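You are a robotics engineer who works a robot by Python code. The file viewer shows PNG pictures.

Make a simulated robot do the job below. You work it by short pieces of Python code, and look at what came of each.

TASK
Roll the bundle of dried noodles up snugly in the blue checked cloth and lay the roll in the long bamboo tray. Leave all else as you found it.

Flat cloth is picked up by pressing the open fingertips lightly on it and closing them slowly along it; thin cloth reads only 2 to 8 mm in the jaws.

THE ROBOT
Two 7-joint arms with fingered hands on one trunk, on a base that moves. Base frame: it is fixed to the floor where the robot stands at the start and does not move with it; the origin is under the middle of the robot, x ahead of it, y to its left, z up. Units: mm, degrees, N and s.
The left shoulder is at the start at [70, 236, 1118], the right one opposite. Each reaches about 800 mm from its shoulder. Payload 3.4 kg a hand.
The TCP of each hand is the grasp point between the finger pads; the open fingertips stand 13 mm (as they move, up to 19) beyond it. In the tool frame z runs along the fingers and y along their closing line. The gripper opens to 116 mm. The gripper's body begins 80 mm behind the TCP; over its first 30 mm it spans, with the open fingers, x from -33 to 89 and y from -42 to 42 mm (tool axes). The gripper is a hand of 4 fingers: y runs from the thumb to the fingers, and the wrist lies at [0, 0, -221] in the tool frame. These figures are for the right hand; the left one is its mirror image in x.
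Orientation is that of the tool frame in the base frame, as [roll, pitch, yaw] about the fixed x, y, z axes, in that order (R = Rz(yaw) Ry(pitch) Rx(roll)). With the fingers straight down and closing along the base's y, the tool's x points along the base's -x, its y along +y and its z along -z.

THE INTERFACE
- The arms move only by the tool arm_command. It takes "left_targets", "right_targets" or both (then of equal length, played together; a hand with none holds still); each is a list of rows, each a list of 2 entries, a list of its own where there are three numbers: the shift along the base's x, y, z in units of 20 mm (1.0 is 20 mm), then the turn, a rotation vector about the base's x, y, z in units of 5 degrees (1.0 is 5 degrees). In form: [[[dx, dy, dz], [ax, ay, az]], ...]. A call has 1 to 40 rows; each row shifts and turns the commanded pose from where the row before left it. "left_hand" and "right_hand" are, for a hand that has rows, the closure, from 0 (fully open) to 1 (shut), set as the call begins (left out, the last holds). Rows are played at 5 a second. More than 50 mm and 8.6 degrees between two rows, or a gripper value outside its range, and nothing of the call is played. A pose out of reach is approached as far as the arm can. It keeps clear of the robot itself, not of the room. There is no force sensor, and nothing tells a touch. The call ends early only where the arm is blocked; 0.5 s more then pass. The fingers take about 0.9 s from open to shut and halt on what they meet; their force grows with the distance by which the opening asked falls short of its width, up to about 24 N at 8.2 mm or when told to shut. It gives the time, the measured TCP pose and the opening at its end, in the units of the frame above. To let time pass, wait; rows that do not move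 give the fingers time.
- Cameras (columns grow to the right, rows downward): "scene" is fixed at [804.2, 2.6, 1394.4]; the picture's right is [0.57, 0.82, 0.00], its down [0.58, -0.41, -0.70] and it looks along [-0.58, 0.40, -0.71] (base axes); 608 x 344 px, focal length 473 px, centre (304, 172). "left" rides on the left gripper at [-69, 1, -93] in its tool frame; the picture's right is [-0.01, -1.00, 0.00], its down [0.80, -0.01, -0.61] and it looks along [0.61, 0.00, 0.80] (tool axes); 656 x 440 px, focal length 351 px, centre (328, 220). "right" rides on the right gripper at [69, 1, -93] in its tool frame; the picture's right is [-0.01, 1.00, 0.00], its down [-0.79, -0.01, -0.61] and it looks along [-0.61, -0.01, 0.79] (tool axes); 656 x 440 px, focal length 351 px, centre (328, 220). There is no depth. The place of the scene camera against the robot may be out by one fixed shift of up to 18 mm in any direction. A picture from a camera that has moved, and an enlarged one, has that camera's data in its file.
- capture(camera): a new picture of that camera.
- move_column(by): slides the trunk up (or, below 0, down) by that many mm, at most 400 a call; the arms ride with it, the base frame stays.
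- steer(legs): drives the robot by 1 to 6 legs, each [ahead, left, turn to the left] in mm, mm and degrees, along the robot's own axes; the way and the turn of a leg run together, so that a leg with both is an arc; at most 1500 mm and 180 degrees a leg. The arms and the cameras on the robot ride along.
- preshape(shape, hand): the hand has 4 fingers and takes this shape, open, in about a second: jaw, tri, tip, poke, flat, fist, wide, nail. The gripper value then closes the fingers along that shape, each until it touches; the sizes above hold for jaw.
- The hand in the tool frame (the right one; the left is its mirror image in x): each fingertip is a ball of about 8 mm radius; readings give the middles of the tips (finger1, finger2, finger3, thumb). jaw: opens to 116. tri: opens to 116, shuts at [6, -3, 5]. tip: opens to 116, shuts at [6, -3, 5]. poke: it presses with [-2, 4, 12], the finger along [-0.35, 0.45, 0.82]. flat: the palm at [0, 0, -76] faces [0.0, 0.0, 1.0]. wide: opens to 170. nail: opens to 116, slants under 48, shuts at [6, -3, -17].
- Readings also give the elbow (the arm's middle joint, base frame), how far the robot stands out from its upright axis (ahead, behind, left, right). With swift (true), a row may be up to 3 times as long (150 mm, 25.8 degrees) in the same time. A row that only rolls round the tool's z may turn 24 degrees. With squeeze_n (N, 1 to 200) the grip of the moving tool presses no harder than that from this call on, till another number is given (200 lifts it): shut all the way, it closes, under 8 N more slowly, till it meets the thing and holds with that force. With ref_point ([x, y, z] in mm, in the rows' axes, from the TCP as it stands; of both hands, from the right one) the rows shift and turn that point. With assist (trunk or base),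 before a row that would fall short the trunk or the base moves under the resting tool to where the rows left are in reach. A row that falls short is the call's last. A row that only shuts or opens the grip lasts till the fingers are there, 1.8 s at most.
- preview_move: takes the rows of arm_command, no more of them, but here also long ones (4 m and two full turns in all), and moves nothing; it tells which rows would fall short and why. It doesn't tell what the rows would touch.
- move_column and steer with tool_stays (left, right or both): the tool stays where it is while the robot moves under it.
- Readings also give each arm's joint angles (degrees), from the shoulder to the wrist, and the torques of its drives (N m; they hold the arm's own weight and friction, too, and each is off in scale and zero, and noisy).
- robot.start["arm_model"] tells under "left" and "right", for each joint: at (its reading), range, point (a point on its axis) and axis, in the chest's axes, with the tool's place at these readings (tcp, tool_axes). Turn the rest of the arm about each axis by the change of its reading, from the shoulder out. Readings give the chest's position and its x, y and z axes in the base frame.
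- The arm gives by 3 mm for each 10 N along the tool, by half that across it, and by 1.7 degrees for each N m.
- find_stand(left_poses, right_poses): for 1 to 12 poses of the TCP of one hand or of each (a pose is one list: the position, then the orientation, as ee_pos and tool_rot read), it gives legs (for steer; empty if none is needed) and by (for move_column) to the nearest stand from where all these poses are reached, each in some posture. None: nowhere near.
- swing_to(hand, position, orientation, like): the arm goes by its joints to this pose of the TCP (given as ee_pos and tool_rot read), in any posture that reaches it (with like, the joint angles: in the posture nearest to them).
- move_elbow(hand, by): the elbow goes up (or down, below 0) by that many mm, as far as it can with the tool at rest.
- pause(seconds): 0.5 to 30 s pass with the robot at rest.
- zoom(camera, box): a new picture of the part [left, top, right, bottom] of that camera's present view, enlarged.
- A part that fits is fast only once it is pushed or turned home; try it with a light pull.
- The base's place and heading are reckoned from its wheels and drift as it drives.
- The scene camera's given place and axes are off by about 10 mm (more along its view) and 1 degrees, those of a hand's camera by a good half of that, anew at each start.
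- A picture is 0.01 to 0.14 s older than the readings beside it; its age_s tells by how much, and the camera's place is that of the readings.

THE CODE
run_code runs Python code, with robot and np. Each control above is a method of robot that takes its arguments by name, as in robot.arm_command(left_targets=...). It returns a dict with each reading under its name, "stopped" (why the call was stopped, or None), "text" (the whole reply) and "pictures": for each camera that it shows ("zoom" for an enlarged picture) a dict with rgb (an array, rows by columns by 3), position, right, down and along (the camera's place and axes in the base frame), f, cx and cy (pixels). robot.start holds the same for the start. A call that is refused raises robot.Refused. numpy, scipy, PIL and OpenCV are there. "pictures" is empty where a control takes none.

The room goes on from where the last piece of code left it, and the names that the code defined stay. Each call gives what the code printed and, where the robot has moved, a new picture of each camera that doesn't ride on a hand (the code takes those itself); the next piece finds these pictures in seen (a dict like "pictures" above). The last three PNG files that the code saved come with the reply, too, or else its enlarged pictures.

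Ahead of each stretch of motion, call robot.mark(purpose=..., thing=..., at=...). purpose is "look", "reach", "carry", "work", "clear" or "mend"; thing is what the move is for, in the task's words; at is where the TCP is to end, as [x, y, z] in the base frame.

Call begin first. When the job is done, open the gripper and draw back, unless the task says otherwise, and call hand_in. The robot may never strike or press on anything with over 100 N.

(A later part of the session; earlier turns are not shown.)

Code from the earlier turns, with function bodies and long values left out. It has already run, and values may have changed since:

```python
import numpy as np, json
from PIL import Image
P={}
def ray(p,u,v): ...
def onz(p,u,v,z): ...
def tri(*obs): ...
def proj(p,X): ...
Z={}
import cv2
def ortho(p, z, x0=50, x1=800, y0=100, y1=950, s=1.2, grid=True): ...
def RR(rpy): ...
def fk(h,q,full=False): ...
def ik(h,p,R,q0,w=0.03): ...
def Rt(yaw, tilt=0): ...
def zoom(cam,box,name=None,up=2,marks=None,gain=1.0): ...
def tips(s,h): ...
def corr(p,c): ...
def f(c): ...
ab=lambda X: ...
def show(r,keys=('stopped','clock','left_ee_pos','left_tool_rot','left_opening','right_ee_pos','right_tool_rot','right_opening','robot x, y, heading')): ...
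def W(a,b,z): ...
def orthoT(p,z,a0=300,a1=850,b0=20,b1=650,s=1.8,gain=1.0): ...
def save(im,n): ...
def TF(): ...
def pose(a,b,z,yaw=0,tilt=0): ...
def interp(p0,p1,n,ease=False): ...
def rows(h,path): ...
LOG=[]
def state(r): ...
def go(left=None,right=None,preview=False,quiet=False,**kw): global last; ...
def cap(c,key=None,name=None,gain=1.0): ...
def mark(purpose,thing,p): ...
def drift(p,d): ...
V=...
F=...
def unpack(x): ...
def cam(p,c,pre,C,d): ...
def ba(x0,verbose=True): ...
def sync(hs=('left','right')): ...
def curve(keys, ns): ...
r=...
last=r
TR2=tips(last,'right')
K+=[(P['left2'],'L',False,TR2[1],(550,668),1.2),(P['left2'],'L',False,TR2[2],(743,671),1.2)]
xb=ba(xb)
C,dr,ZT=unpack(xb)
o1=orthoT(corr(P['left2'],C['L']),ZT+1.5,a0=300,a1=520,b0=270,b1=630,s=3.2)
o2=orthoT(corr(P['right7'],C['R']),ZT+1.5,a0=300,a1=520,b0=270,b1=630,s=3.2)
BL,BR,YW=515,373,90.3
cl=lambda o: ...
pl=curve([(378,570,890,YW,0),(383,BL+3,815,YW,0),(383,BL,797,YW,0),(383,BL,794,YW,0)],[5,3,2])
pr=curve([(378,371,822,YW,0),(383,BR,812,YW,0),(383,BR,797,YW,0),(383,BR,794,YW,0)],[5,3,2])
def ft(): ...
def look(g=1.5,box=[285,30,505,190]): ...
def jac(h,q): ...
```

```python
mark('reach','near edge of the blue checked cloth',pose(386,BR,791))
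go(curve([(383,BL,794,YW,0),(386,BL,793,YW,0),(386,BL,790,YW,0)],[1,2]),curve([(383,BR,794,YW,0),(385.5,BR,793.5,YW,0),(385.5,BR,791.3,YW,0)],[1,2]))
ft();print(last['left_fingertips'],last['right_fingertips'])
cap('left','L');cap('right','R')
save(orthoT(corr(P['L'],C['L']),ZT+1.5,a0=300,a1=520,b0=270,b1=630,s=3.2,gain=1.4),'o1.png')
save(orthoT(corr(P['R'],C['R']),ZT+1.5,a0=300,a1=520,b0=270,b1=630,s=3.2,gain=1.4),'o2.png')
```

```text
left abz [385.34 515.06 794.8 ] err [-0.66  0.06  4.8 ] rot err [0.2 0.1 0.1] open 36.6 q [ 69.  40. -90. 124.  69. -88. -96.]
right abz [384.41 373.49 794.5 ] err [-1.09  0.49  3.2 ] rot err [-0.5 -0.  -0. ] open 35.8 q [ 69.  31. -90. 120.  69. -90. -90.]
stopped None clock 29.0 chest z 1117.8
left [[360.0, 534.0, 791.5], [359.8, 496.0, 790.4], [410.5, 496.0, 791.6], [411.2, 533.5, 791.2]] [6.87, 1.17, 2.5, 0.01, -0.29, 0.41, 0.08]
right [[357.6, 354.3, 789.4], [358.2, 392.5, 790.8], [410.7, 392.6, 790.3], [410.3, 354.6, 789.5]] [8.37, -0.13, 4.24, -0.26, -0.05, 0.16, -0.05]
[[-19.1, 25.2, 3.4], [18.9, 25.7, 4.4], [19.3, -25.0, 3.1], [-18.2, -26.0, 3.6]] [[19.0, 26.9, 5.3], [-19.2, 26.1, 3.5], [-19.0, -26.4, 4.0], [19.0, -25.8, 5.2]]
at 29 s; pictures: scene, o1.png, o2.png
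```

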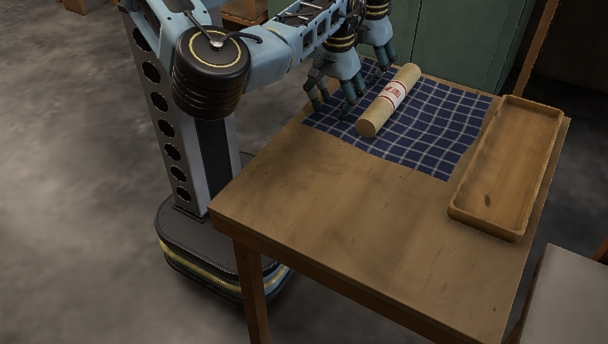

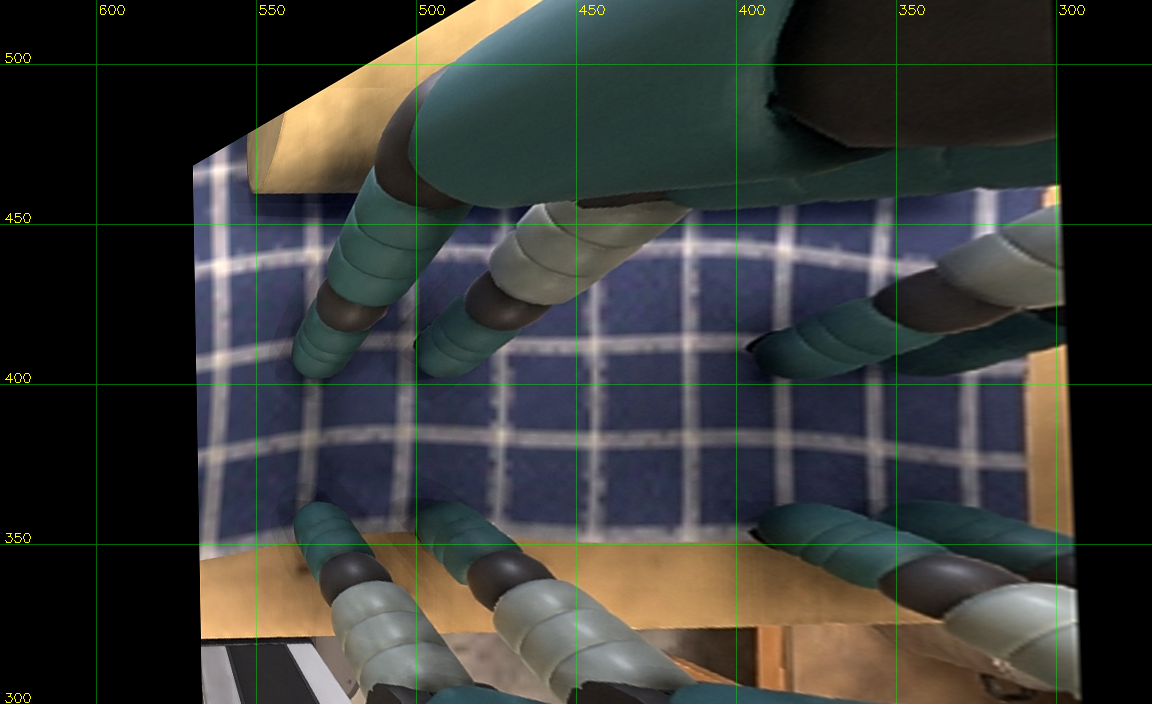

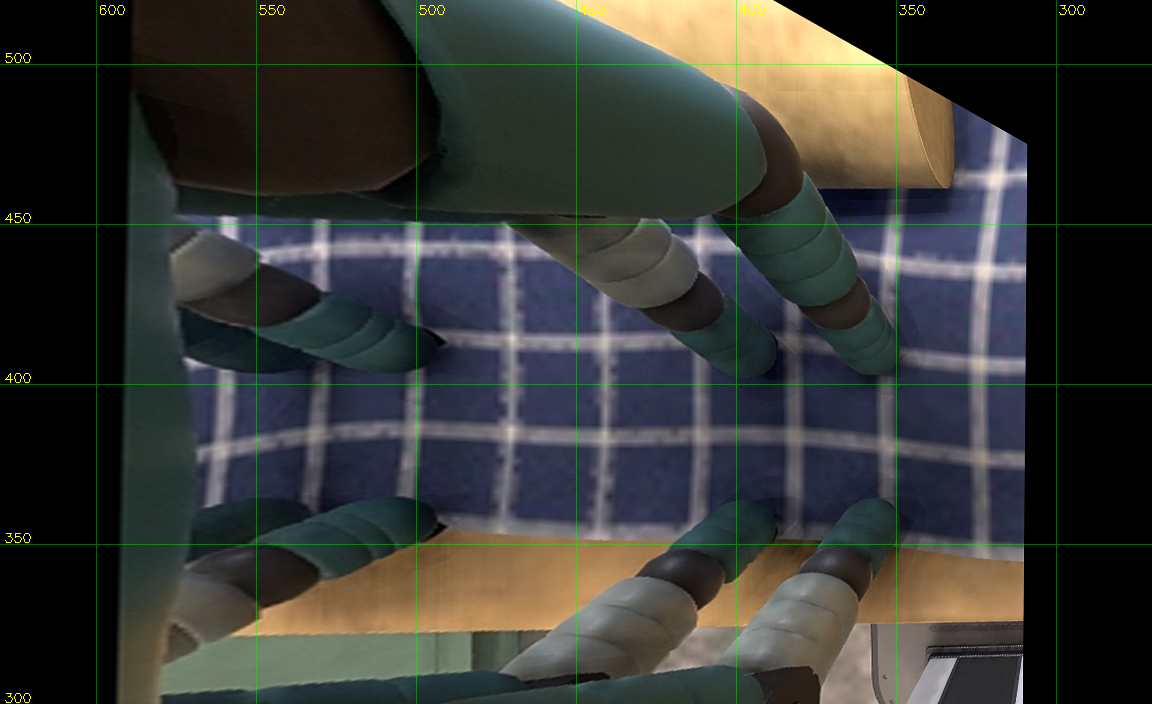

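```python
mark('work','near edge of the blue checked cloth',pose(402,BR,792))
a=386
for o in (29,22,15,8):
    a+=3.5
    go([pose(a,BL,792.5,YW)],[pose(a,BR,792,YW)],left_hand=cl(o),right_hand=cl(o),quiet=True)
    print(o,last['left_opening'],last['right_opening'],last['left_ee_pos'][2],last['right_ee_pos'][2],last['clock'])
a+=2
go([pose(a,BL,792.5,YW)]*2,[pose(a,BR,792,YW)]*2,left_hand=1,right_hand=1,squeeze_n=14)
ft();look()
```

```text
29 30.6 23.6 795.1 794.3 30.0
22 21.6 19.9 794.4 793.7 31.0
15 13.5 12.1 795.1 793.4 32.1
8 9.0 7.4 793.4 793.2 33.1
left abz [402.72 514.16 793.9 ] err [ 0.72 -0.84  1.4 ] rot err [0.2 0.2 0.1] open 6.4 q [ 70.  39. -90. 121.  70. -88. -99.]
right abz [402.96 371.75 793.3 ] err [ 0.96 -1.25  1.3 ] rot err [-0.3  0.2  0.1] open 5.8 q [ 70.  31. -90. 117.  70. -89. -93.]
stopped None clock 33.8 chest z 1118.4
left [[395.8, 532.6, 790.6], [395.5, 494.9, 791.2], [409.9, 494.9, 790.5], [410.8, 532.6, 792.0]] [9.69, 1.3, 5.24, 1.05, -0.08, 0.08, 0.08]
right [[396.2, 352.5, 790.3], [395.8, 390.7, 789.8], [410.4, 390.4, 790.2], [410.9, 352.4, 790.7]] [10.1, 0.75, 5.71, 0.35, 0.01, -0.06, -0.06]
at 36 s; pictures: scene, left.png, right.png, z1.png
```

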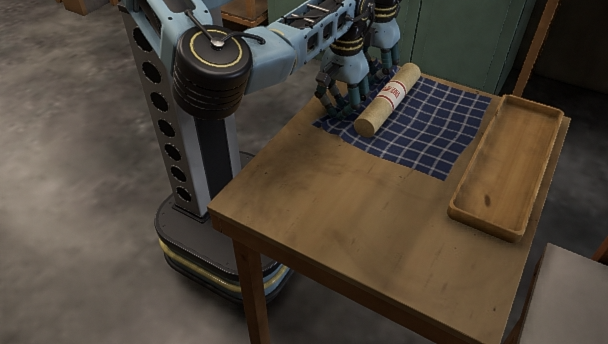

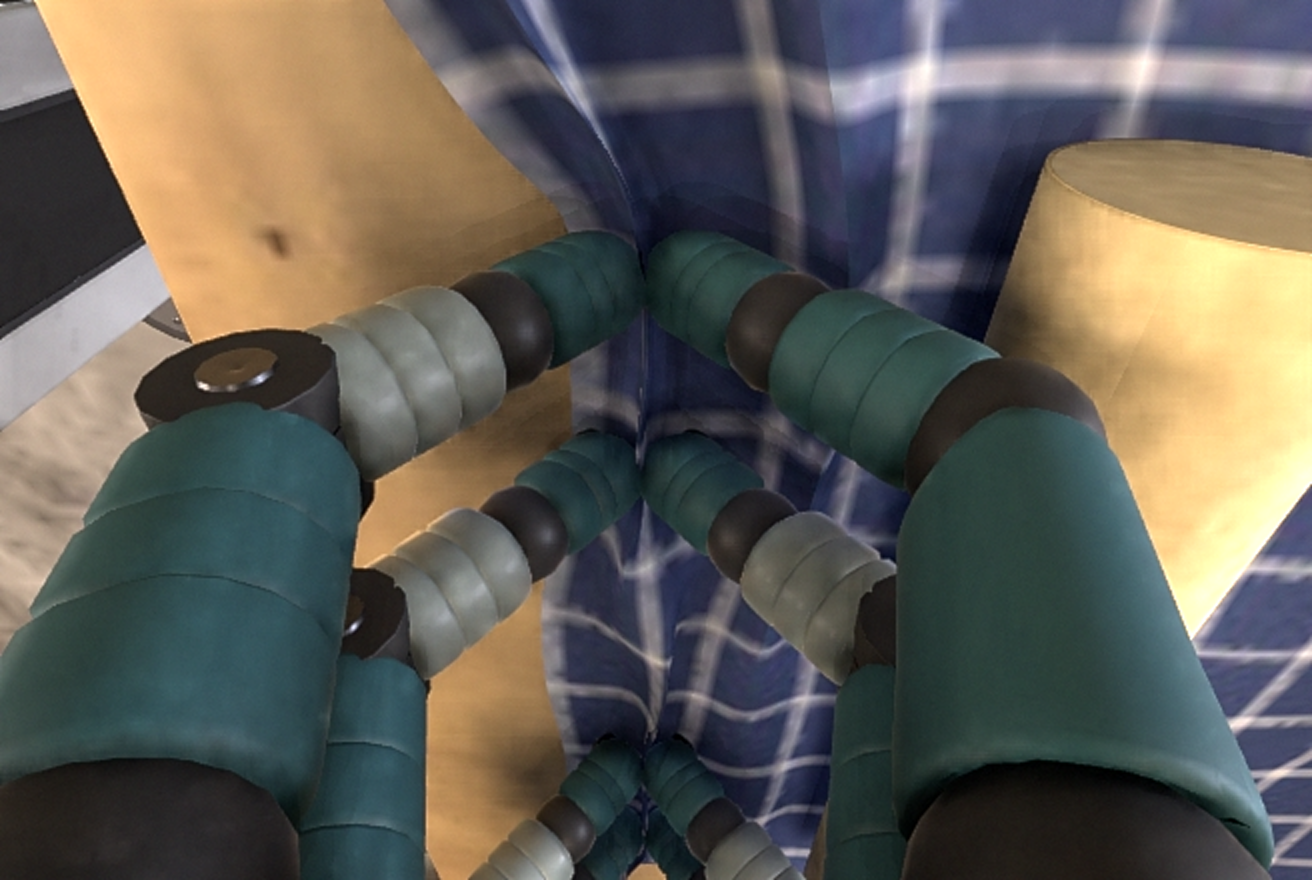

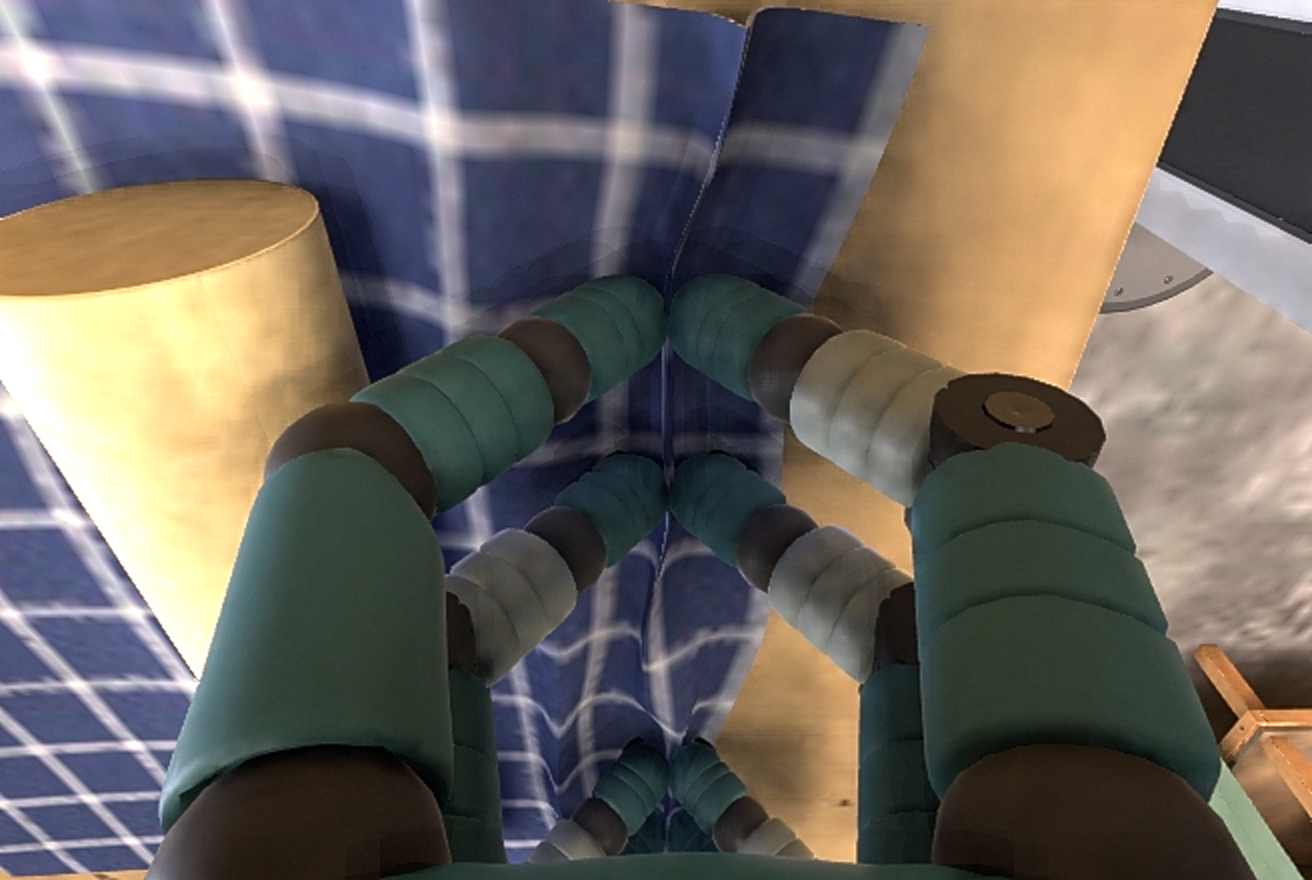

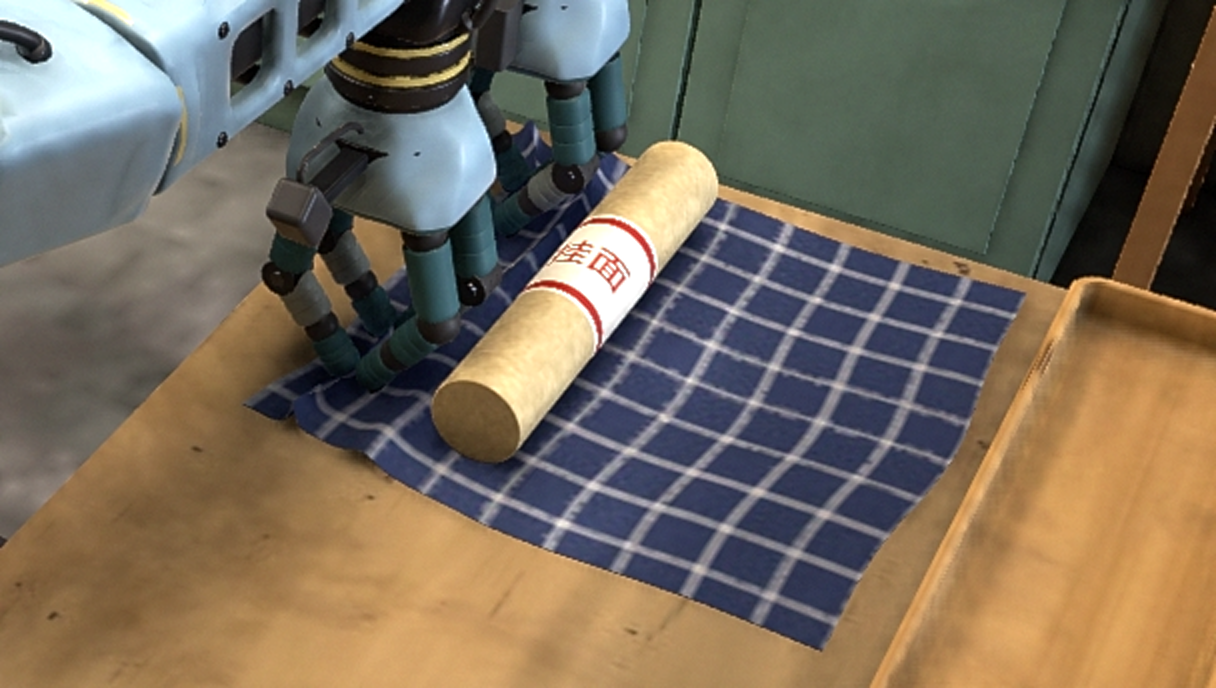

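```python
def both(keys,ns,dzl=0.5,**kw):
    pl=curve([(a,BL,z+dzl,YW,t) for a,z,t in keys],ns);pr=curve([(a,BR,z,YW,t) for a,z,t in keys],ns)
    return go(pl,pr,**kw)
keys=[(402,792,0),(407,815,0),(425,840,0),(452,852,3),(478,850,8),(494,846,12)]
both(keys,[3,3,3,3,3],preview=True)
mark('work','blue checked cloth',pose(494,BR,846))
both(keys,[3,3,3,3,3])
look()
```

```text
every row is in reach
left fingertips at the last pose, as now bent (base frame): [[233.0, 684.0, 845.0], [249.0, 649.0, 845.0], [261.0, 655.0, 842.0], [247.0, 690.0, 842.0]]
right fingertips at the last pose, as now bent (base frame): [[306.0, 519.0, 844.0], [290.0, 554.0, 844.0], [303.0, 560.0, 841.0], [319.0, 525.0, 841.0]]
left abz [494.07 514.35 846.2 ] err [ 0.07 -0.65 -0.3 ] rot err [-0.06 -0.   -0.19] open 6.3 q [  77.   28.  -82.   90.   89.  -97. -119.]
right abz [494.61 372.14 845.5 ] err [ 0.61 -0.86 -0.5 ] rot err [-0.06  0.2   0.31] open 5.8 q [  75.   22.  -81.   87.   87.  -98. -115.]
stopped None clock 41.9 chest z 1119.3
at 44 s; pictures: scene, left.png, right.png, z1.png
```

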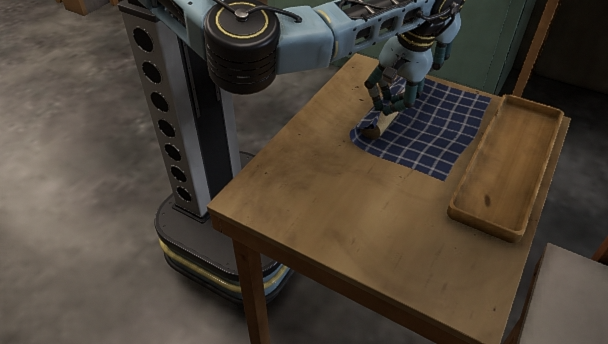

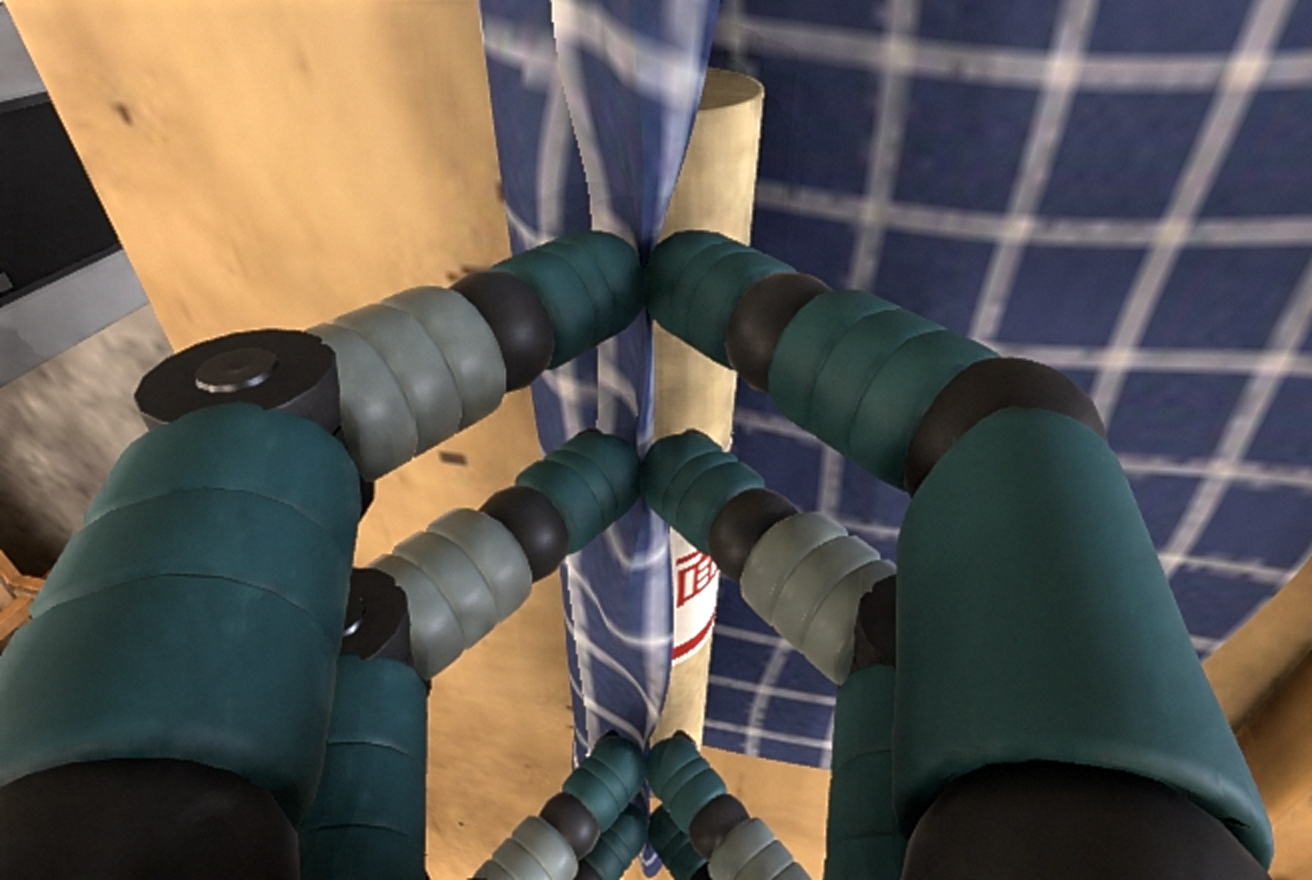

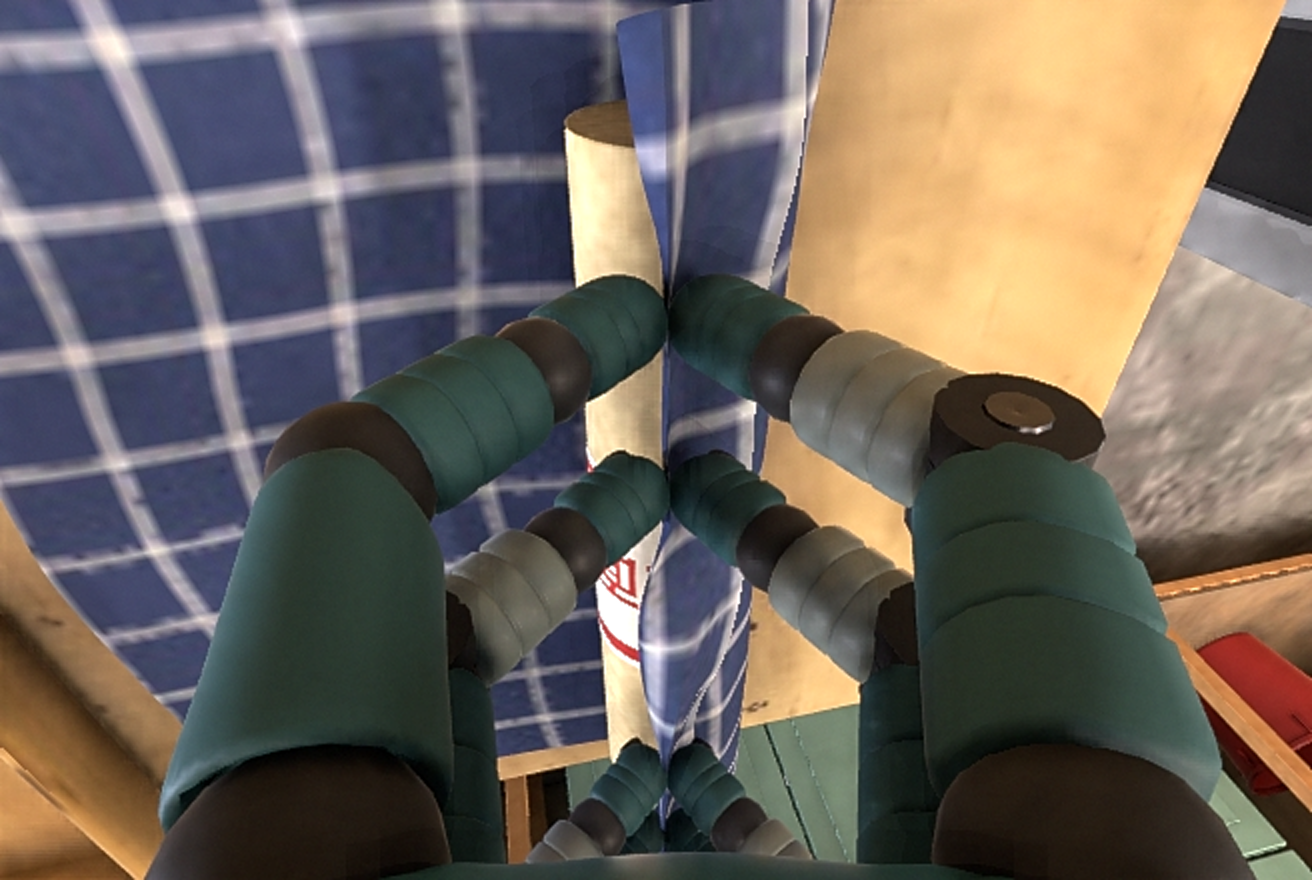

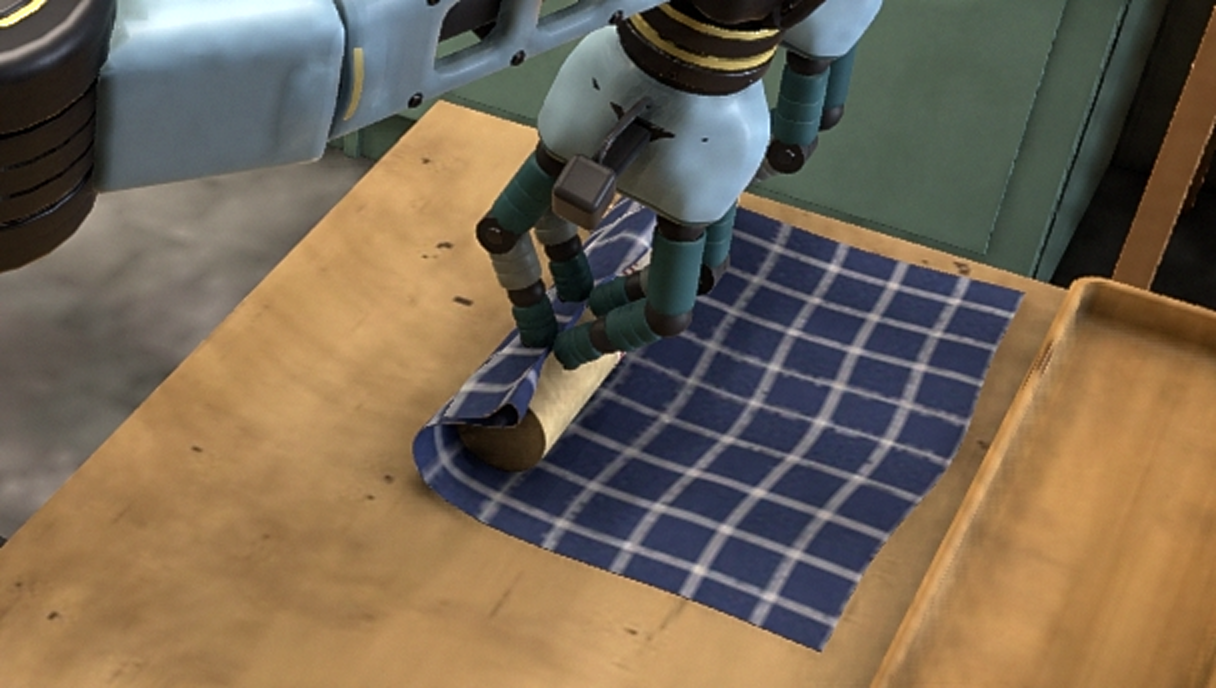

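```python
def sil(p,u,v,r,zc,side):
    # axis position a of a cylinder along b whose silhouette passes through pixel (2x); side=+1: far silhouette
    o,d=ray(p,u/2,v/2);o=ab(o);d=ab(d);d2=np.array([d[0],d[2]]);n2=np.linalg.norm(d2);d2/=n2
    t=(zc-o[2])/d2[1];a=o[0]+t*d2[0]
    return round(a-side*r/abs(d2[1]),1),round(o[1]+t/n2*d[1])
cL=lambda:corr(P['L'],C['L']);cR=lambda:corr(P['R'],C['R']);cSc=lambda:corr(Z['s'],C['S'])
print([sil(cL(),*uv,21.3,803.5,1) for uv in [(764,100),(752,220),(712,640),(703,735)]])
print([sil(cR(),*uv,21.3,803.5,1) for uv in [(565,135),(574,270),(600,620),(609,745)]])
print('back',[sil(cL(),*uv,23.5,803.5,-1) for uv in [(485,30),(505,210),(570,680)]],[sil(cR(),*uv,23.5,803.5,-1) for uv in [(830,30),(792,250),(745,650)]])
Z['s']=zoom('scene',[345,100,425,160],'z1.png',gain=2)
```

```text
[(np.float64(483.1), 552), (np.float64(483.0), 531), (np.float64(483.3), 402), (np.float64(483.5), 348)]
[(np.float64(483.4), 335), (np.float64(483.6), 362), (np.float64(483.9), 475), (np.float64(484.1), 547)]
back [(np.float64(479.8), 561), (np.float64(479.6), 529), (np.float64(482.7), 365)] [(np.float64(480.2), 319), (np.float64(482.4), 361), (np.float64(482.1), 504)]
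at 47 s; pictures: z1.png
```

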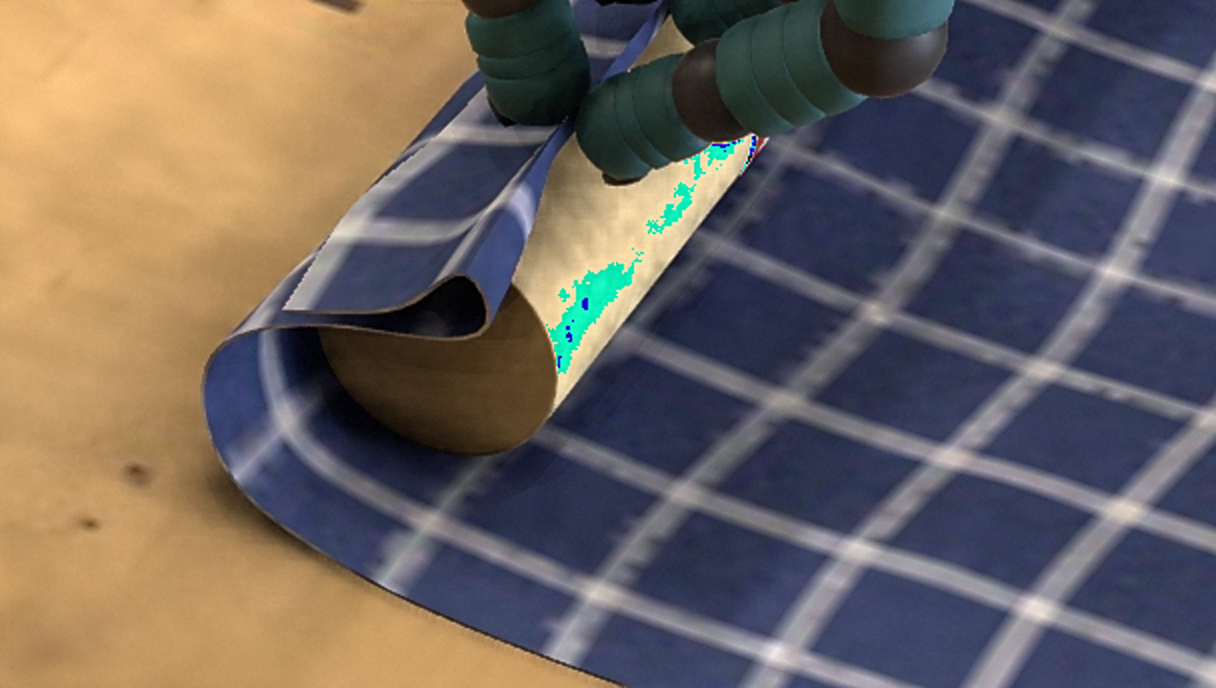

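```python
keys=[(494,846,12),(515,843,16),(532,835,20)]
both(keys,[4,4],preview=True)
mark('work','blue checked cloth',pose(532,BR,835))
both(keys,[4,4])
def zoom(cam,box,name=None,up=2,marks=None,gain=1.0):
    p=robot.zoom(camera=cam,box=box)['pictures']['zoom']
    im=cv2.resize(np.clip(p['rgb'].astype(float)*gain,0,255).astype('u1'),None,fx=up,fy=up,interpolation=cv2.INTER_CUBIC)
    if marks is not None:
        q=corr(p,C[{'scene':'S','left':'L','right':'R'}[cam]])
        for X in marks:
            uv=proj(q,X)*up; cv2.circle(im,(int(uv[0]),int(uv[1])),2,(255,0,0),-1)
    if name: Image.fromarray(im).save(name)
    return p
look(box=[350,95,450,165])
```

```text
every row is in reach
left fingertips at the last pose, as now bent (base frame): [[268.0, 699.0, 835.0], [283.0, 664.0, 835.0], [295.0, 669.0, 830.0], [281.0, 704.0, 830.0]]
right fingertips at the last pose, as now bent (base frame): [[340.0, 534.0, 834.0], [325.0, 569.0, 834.0], [338.0, 574.0, 829.0], [353.0, 540.0, 829.0]]
left abz [531.75 514.22 835.5 ] err [-0.25 -0.78  0.  ] rot err [-0.   -0.2   0.02] open 6.3 q [  77.   18.  -82.   67.   92. -102. -132.]
right abz [532.16 373.48 834.7 ] err [ 0.16  0.48 -0.3 ] rot err [-0.1  -0.1   0.22] open 5.8 q [  76.   12.  -80.   63.   90. -102. -128.]
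stopped None clock 51.1 chest z 1119.3
at 54 s; pictures: scene, left.png, right.png, z1.png
```

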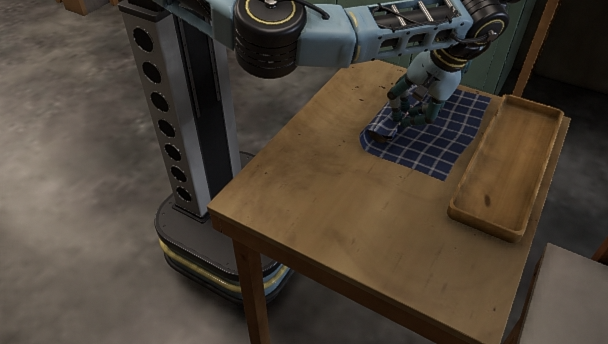

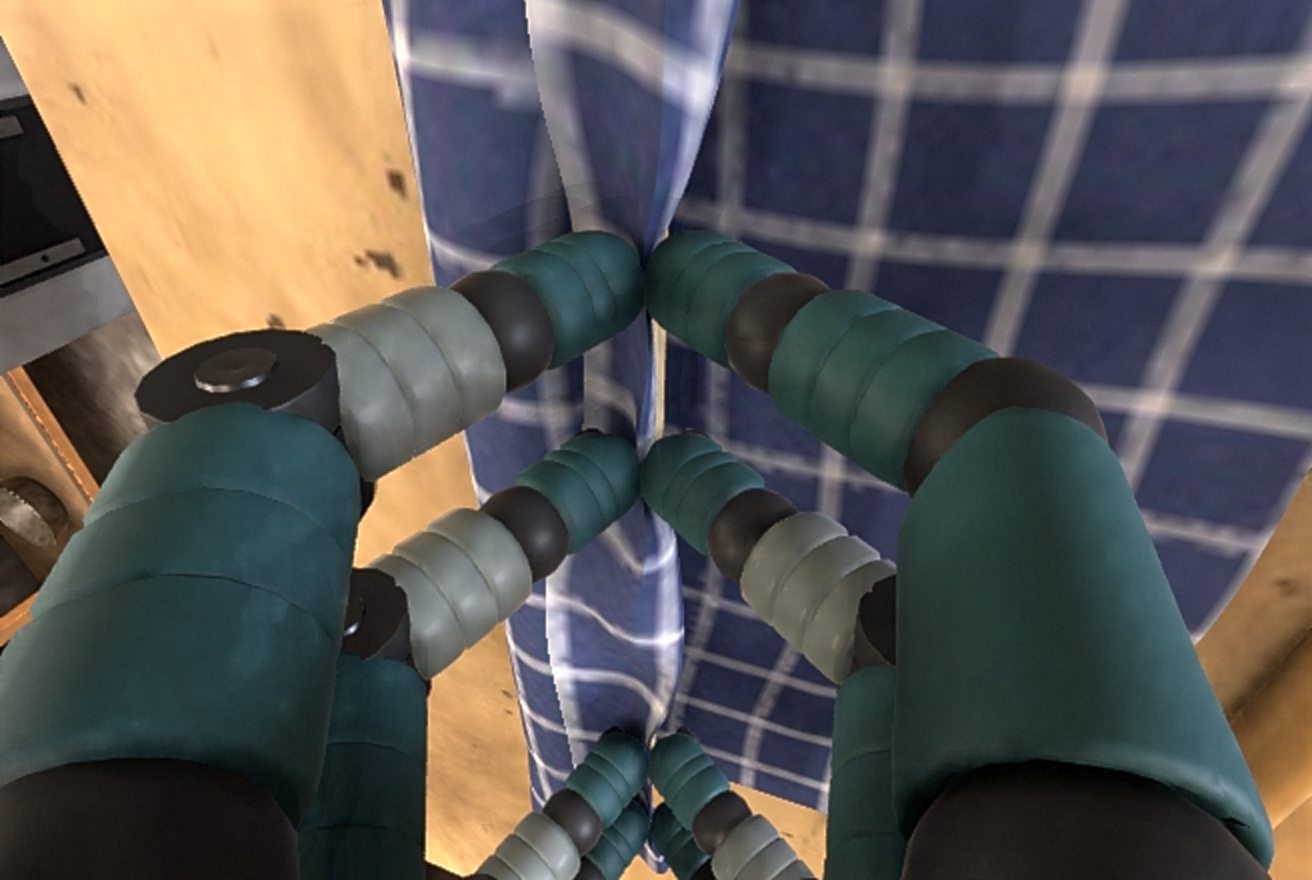

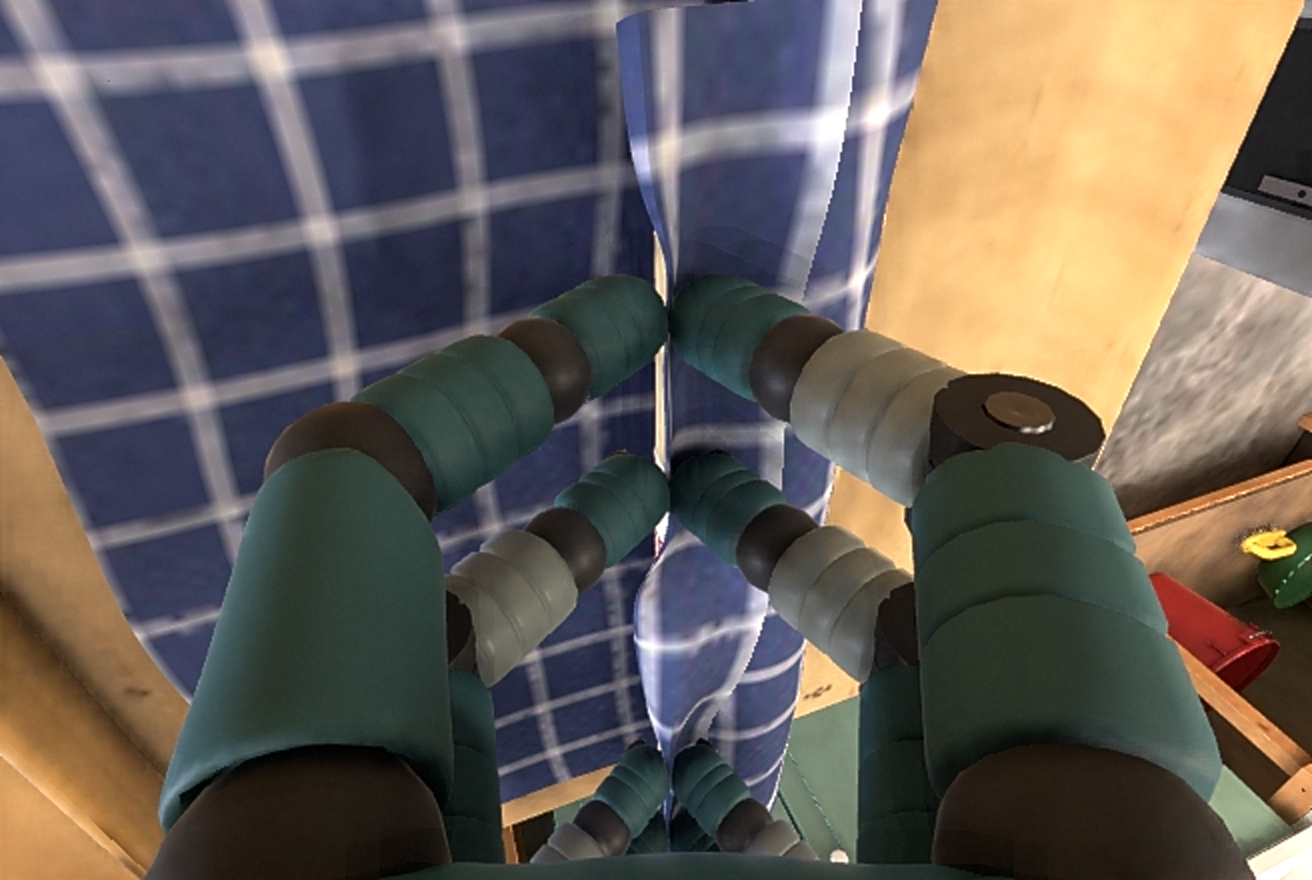

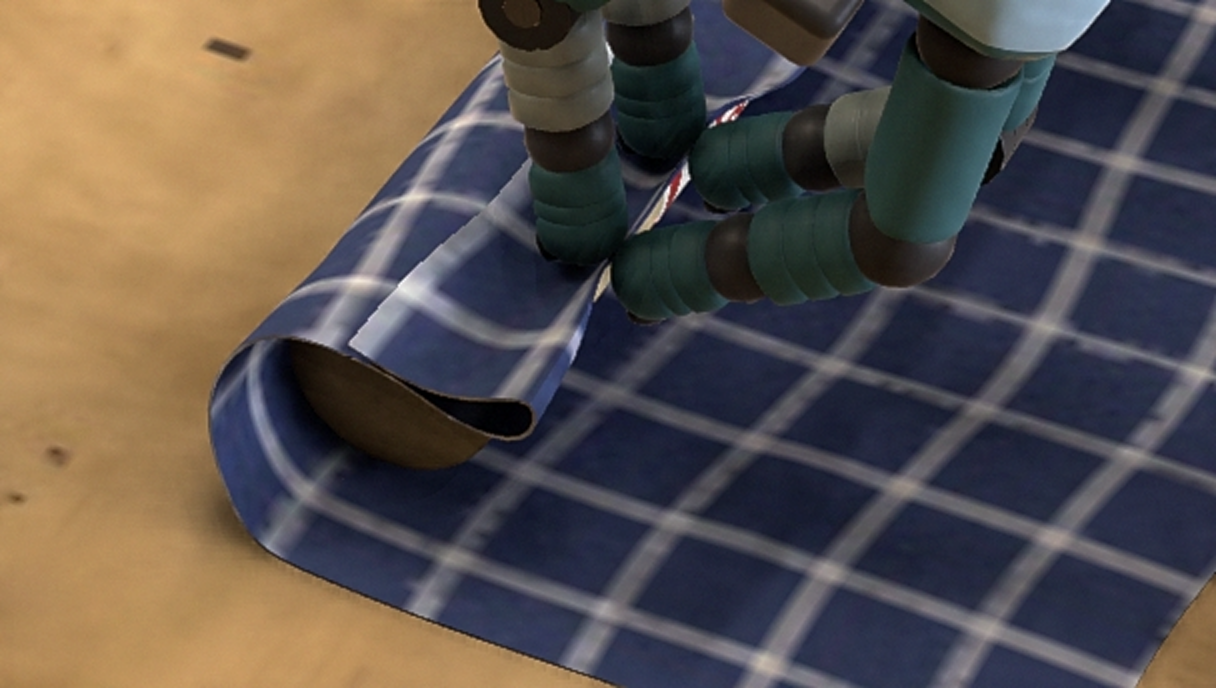

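```python
print([sil(cL(),*uv,21.3,803.5,1) for uv in [(666,340),(665,420)]],[sil(cR(),*uv,21.3,803.5,1) for uv in [(654,250),(656,420)]])
print('back',[sil(cL(),*uv,23.5,803.5,-1) for uv in [(392,30),(428,240),(470,450),(520,690)]],[sil(cR(),*uv,23.5,803.5,-1) for uv in [(930,30),(878,260),(828,510),(795,720)]])
mark('work','blue checked cloth',pose(532,BR,850))
both([(532,835,20),(535,836,20),(536,843,18),(530,851,12)],[2,2,2],left_hand=cl(22),right_hand=cl(22))
look(box=[350,95,450,165])
```

```text
[(np.float64(500.4), 508), (np.float64(500.7), 488)] [(np.float64(500.9), 355), (np.float64(500.9), 396)]
back [(np.float64(499.2), 561), (np.float64(498.5), 521), (np.float64(499.1), 464), (np.float64(501.1), 356)] [(np.float64(497.9), 320), (np.float64(499.6), 365), (np.float64(500.6), 441), (np.float64(498.3), 552)]
left abz [530.6  513.84 851.5 ] err [ 0.6  -1.16 -0.  ] rot err [-0.06 -0.2   0.11] open 21.5 q [  78.   23.  -82.   79.   88.  -98. -126.]
right abz [532.56 373.63 849.  ] err [ 2.56  0.63 -2.  ] rot err [-0.06 -0.    0.41] open 21.9 q [  78.   18.  -82.   75.   88.  -98. -122.]
stopped None clock 55.4 chest z 1117.9
at 55 s; pictures: scene, left.png, right.png, z1.png
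```

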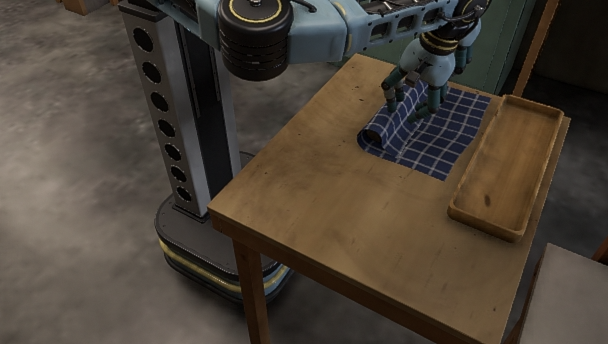

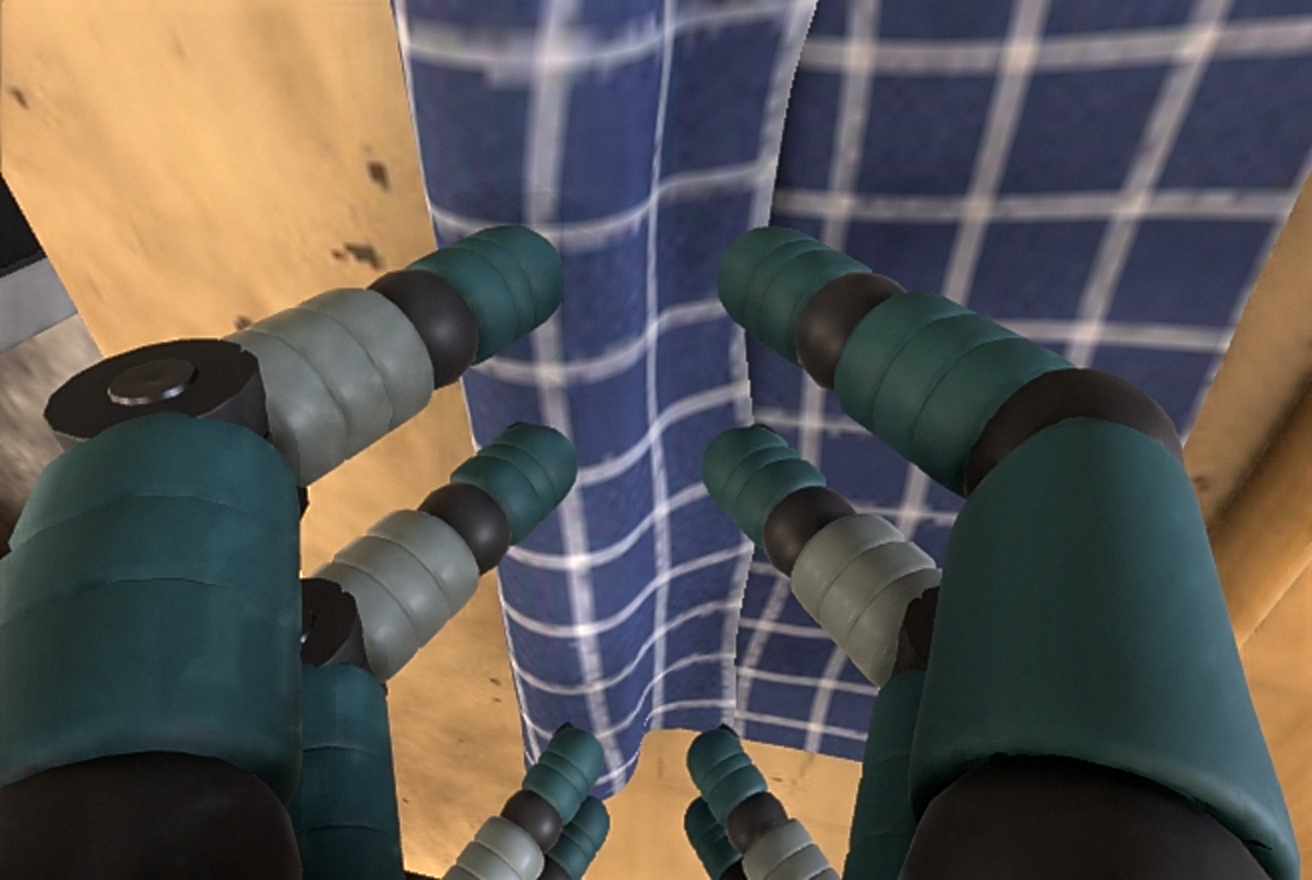

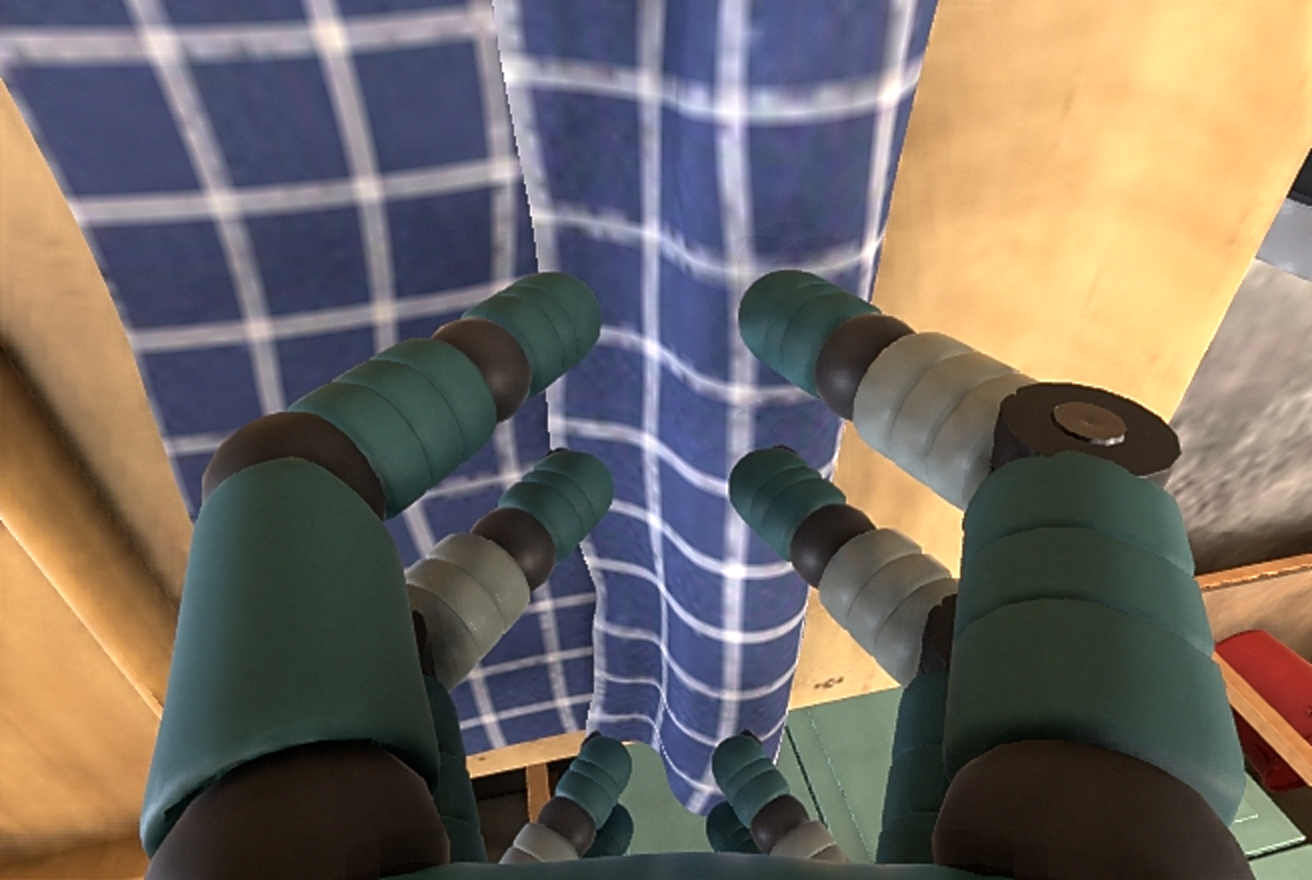

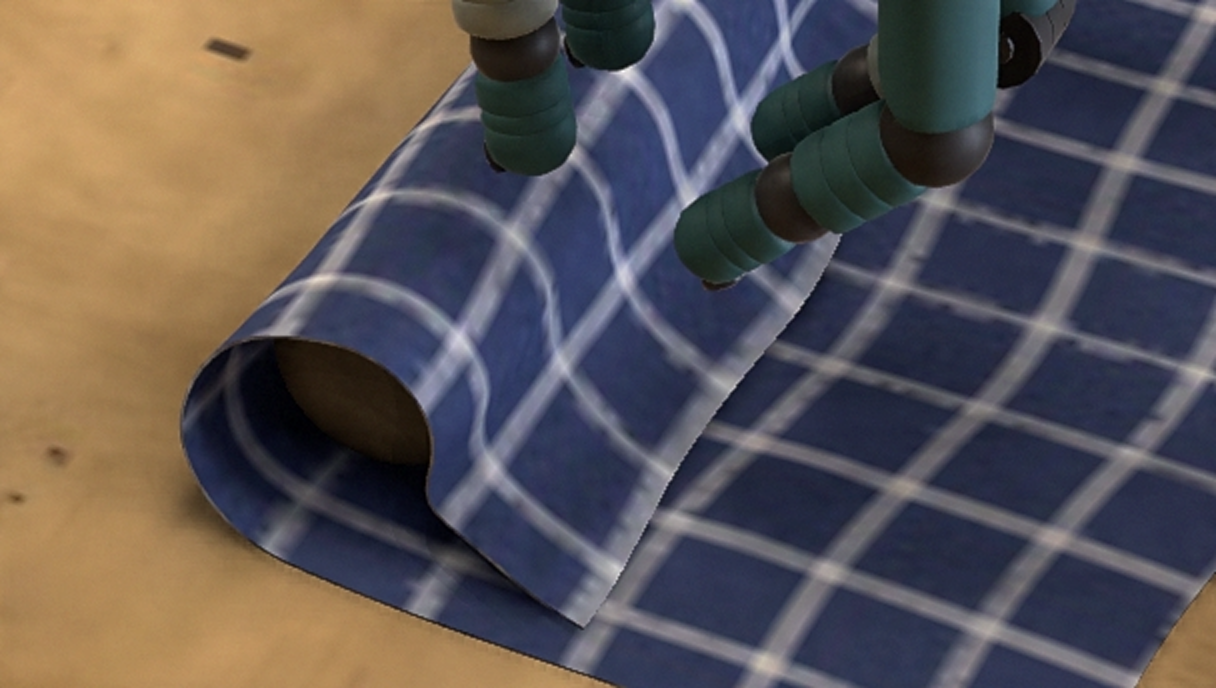

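```python
print('back',[sil(cL(),*uv,23,803.5,-1) for uv in [(395,30),(432,220),(470,430),(500,590),(520,720)]],[sil(cR(),*uv,23,803.5,-1) for uv in [(930,30),(880,260),(838,450),(808,590),(790,700)]])
print('front',[sil(cL(),*uv,23,803.5,1) for uv in [(667,30),(650,240),(655,440),(655,650),(641,755)]],[sil(cR(),*uv,23,803.5,1) for uv in [(660,30),(660,260),(660,450),(660,600),(660,740)]])
print('edge',[ab(onz(cL(),u/2,v/2,785)).round() for u,v in [(805,40),(775,180),(752,420),(738,660)]],[ab(onz(cR(),u/2,v/2,785)).round() for u,v in [(495,40),(535,220),(550,430),(592,660)]])
print('far',[ab(onz(cL(),u/2,v/2,782)).round() for u,v in [(1305,190),(1230,345)]],[ab(onz(cR(),u/2,v/2,782)).round() for u,v in [(5,90),(130,340),(175,470)]])
def gp(ac,zc,t,up=1.5,dy=0):
    # TCP key for a grip whose tip middles lie `up` above the axis; dy shifts toward the far side
    k=4.5+up;s_,c_=np.sin(np.radians(t)),np.cos(np.radians(t))
    return (ac+k*s_+dy*c_,zc+k*c_-dy*s_,t)
keys=[(530,851,12),(503,846,16),gp(497,804,18),gp(480,804,-15),gp(462,811,-45),gp(460,804,-22),gp(457,804,22)]
both(keys,[3,3,5,5,4,7],preview=True);
```

```text
back [(np.float64(497.4), 560), (np.float64(497.9), 524), (np.float64(497.9), 466), (np.float64(498.2), 401), (np.float64(496.8), 323)] [(np.float64(495.1), 319), (np.float64(496.0), 367), (np.float64(497.2), 425), (np.float64(498.1), 485), (np.float64(496.9), 550)]
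front [(np.float64(499.6), 562), (np.float64(496.9), 524), (np.float64(498.8), 472), (np.float64(500.2), 385), (np.float64(495.5), 317)] [(np.float64(499.6), 318), (np.float64(499.6), 362), (np.float64(499.5), 416), (np.float64(499.5), 477), (np.float64(499.4), 560)]
edge [array([546., 559., 785.]), array([544., 533., 785.]), array([545., 469., 785.]), array([551., 363., 785.])] [array([553., 321., 785.]), array([549., 358., 785.]), array([551., 418., 785.]), array([545., 527., 785.])]
far [array([644., 538., 782.]), array([647., 505., 782.])] [array([644., 327., 782.]), array([644., 380., 782.]), array([649., 418., 782.])]
every row is in reach
left fingertips at the last pose, as now bent (base frame): [[190.0, 665.0, 812.0], [205.0, 630.0, 813.0], [238.0, 644.0, 798.0], [223.0, 679.0, 798.0]]
right fingertips at the last pose, as now bent (base frame): [[263.0, 500.0, 813.0], [247.0, 535.0, 812.0], [279.0, 549.0, 797.0], [295.0, 514.0, 797.0]]
at 55 s; pictures: scene
```

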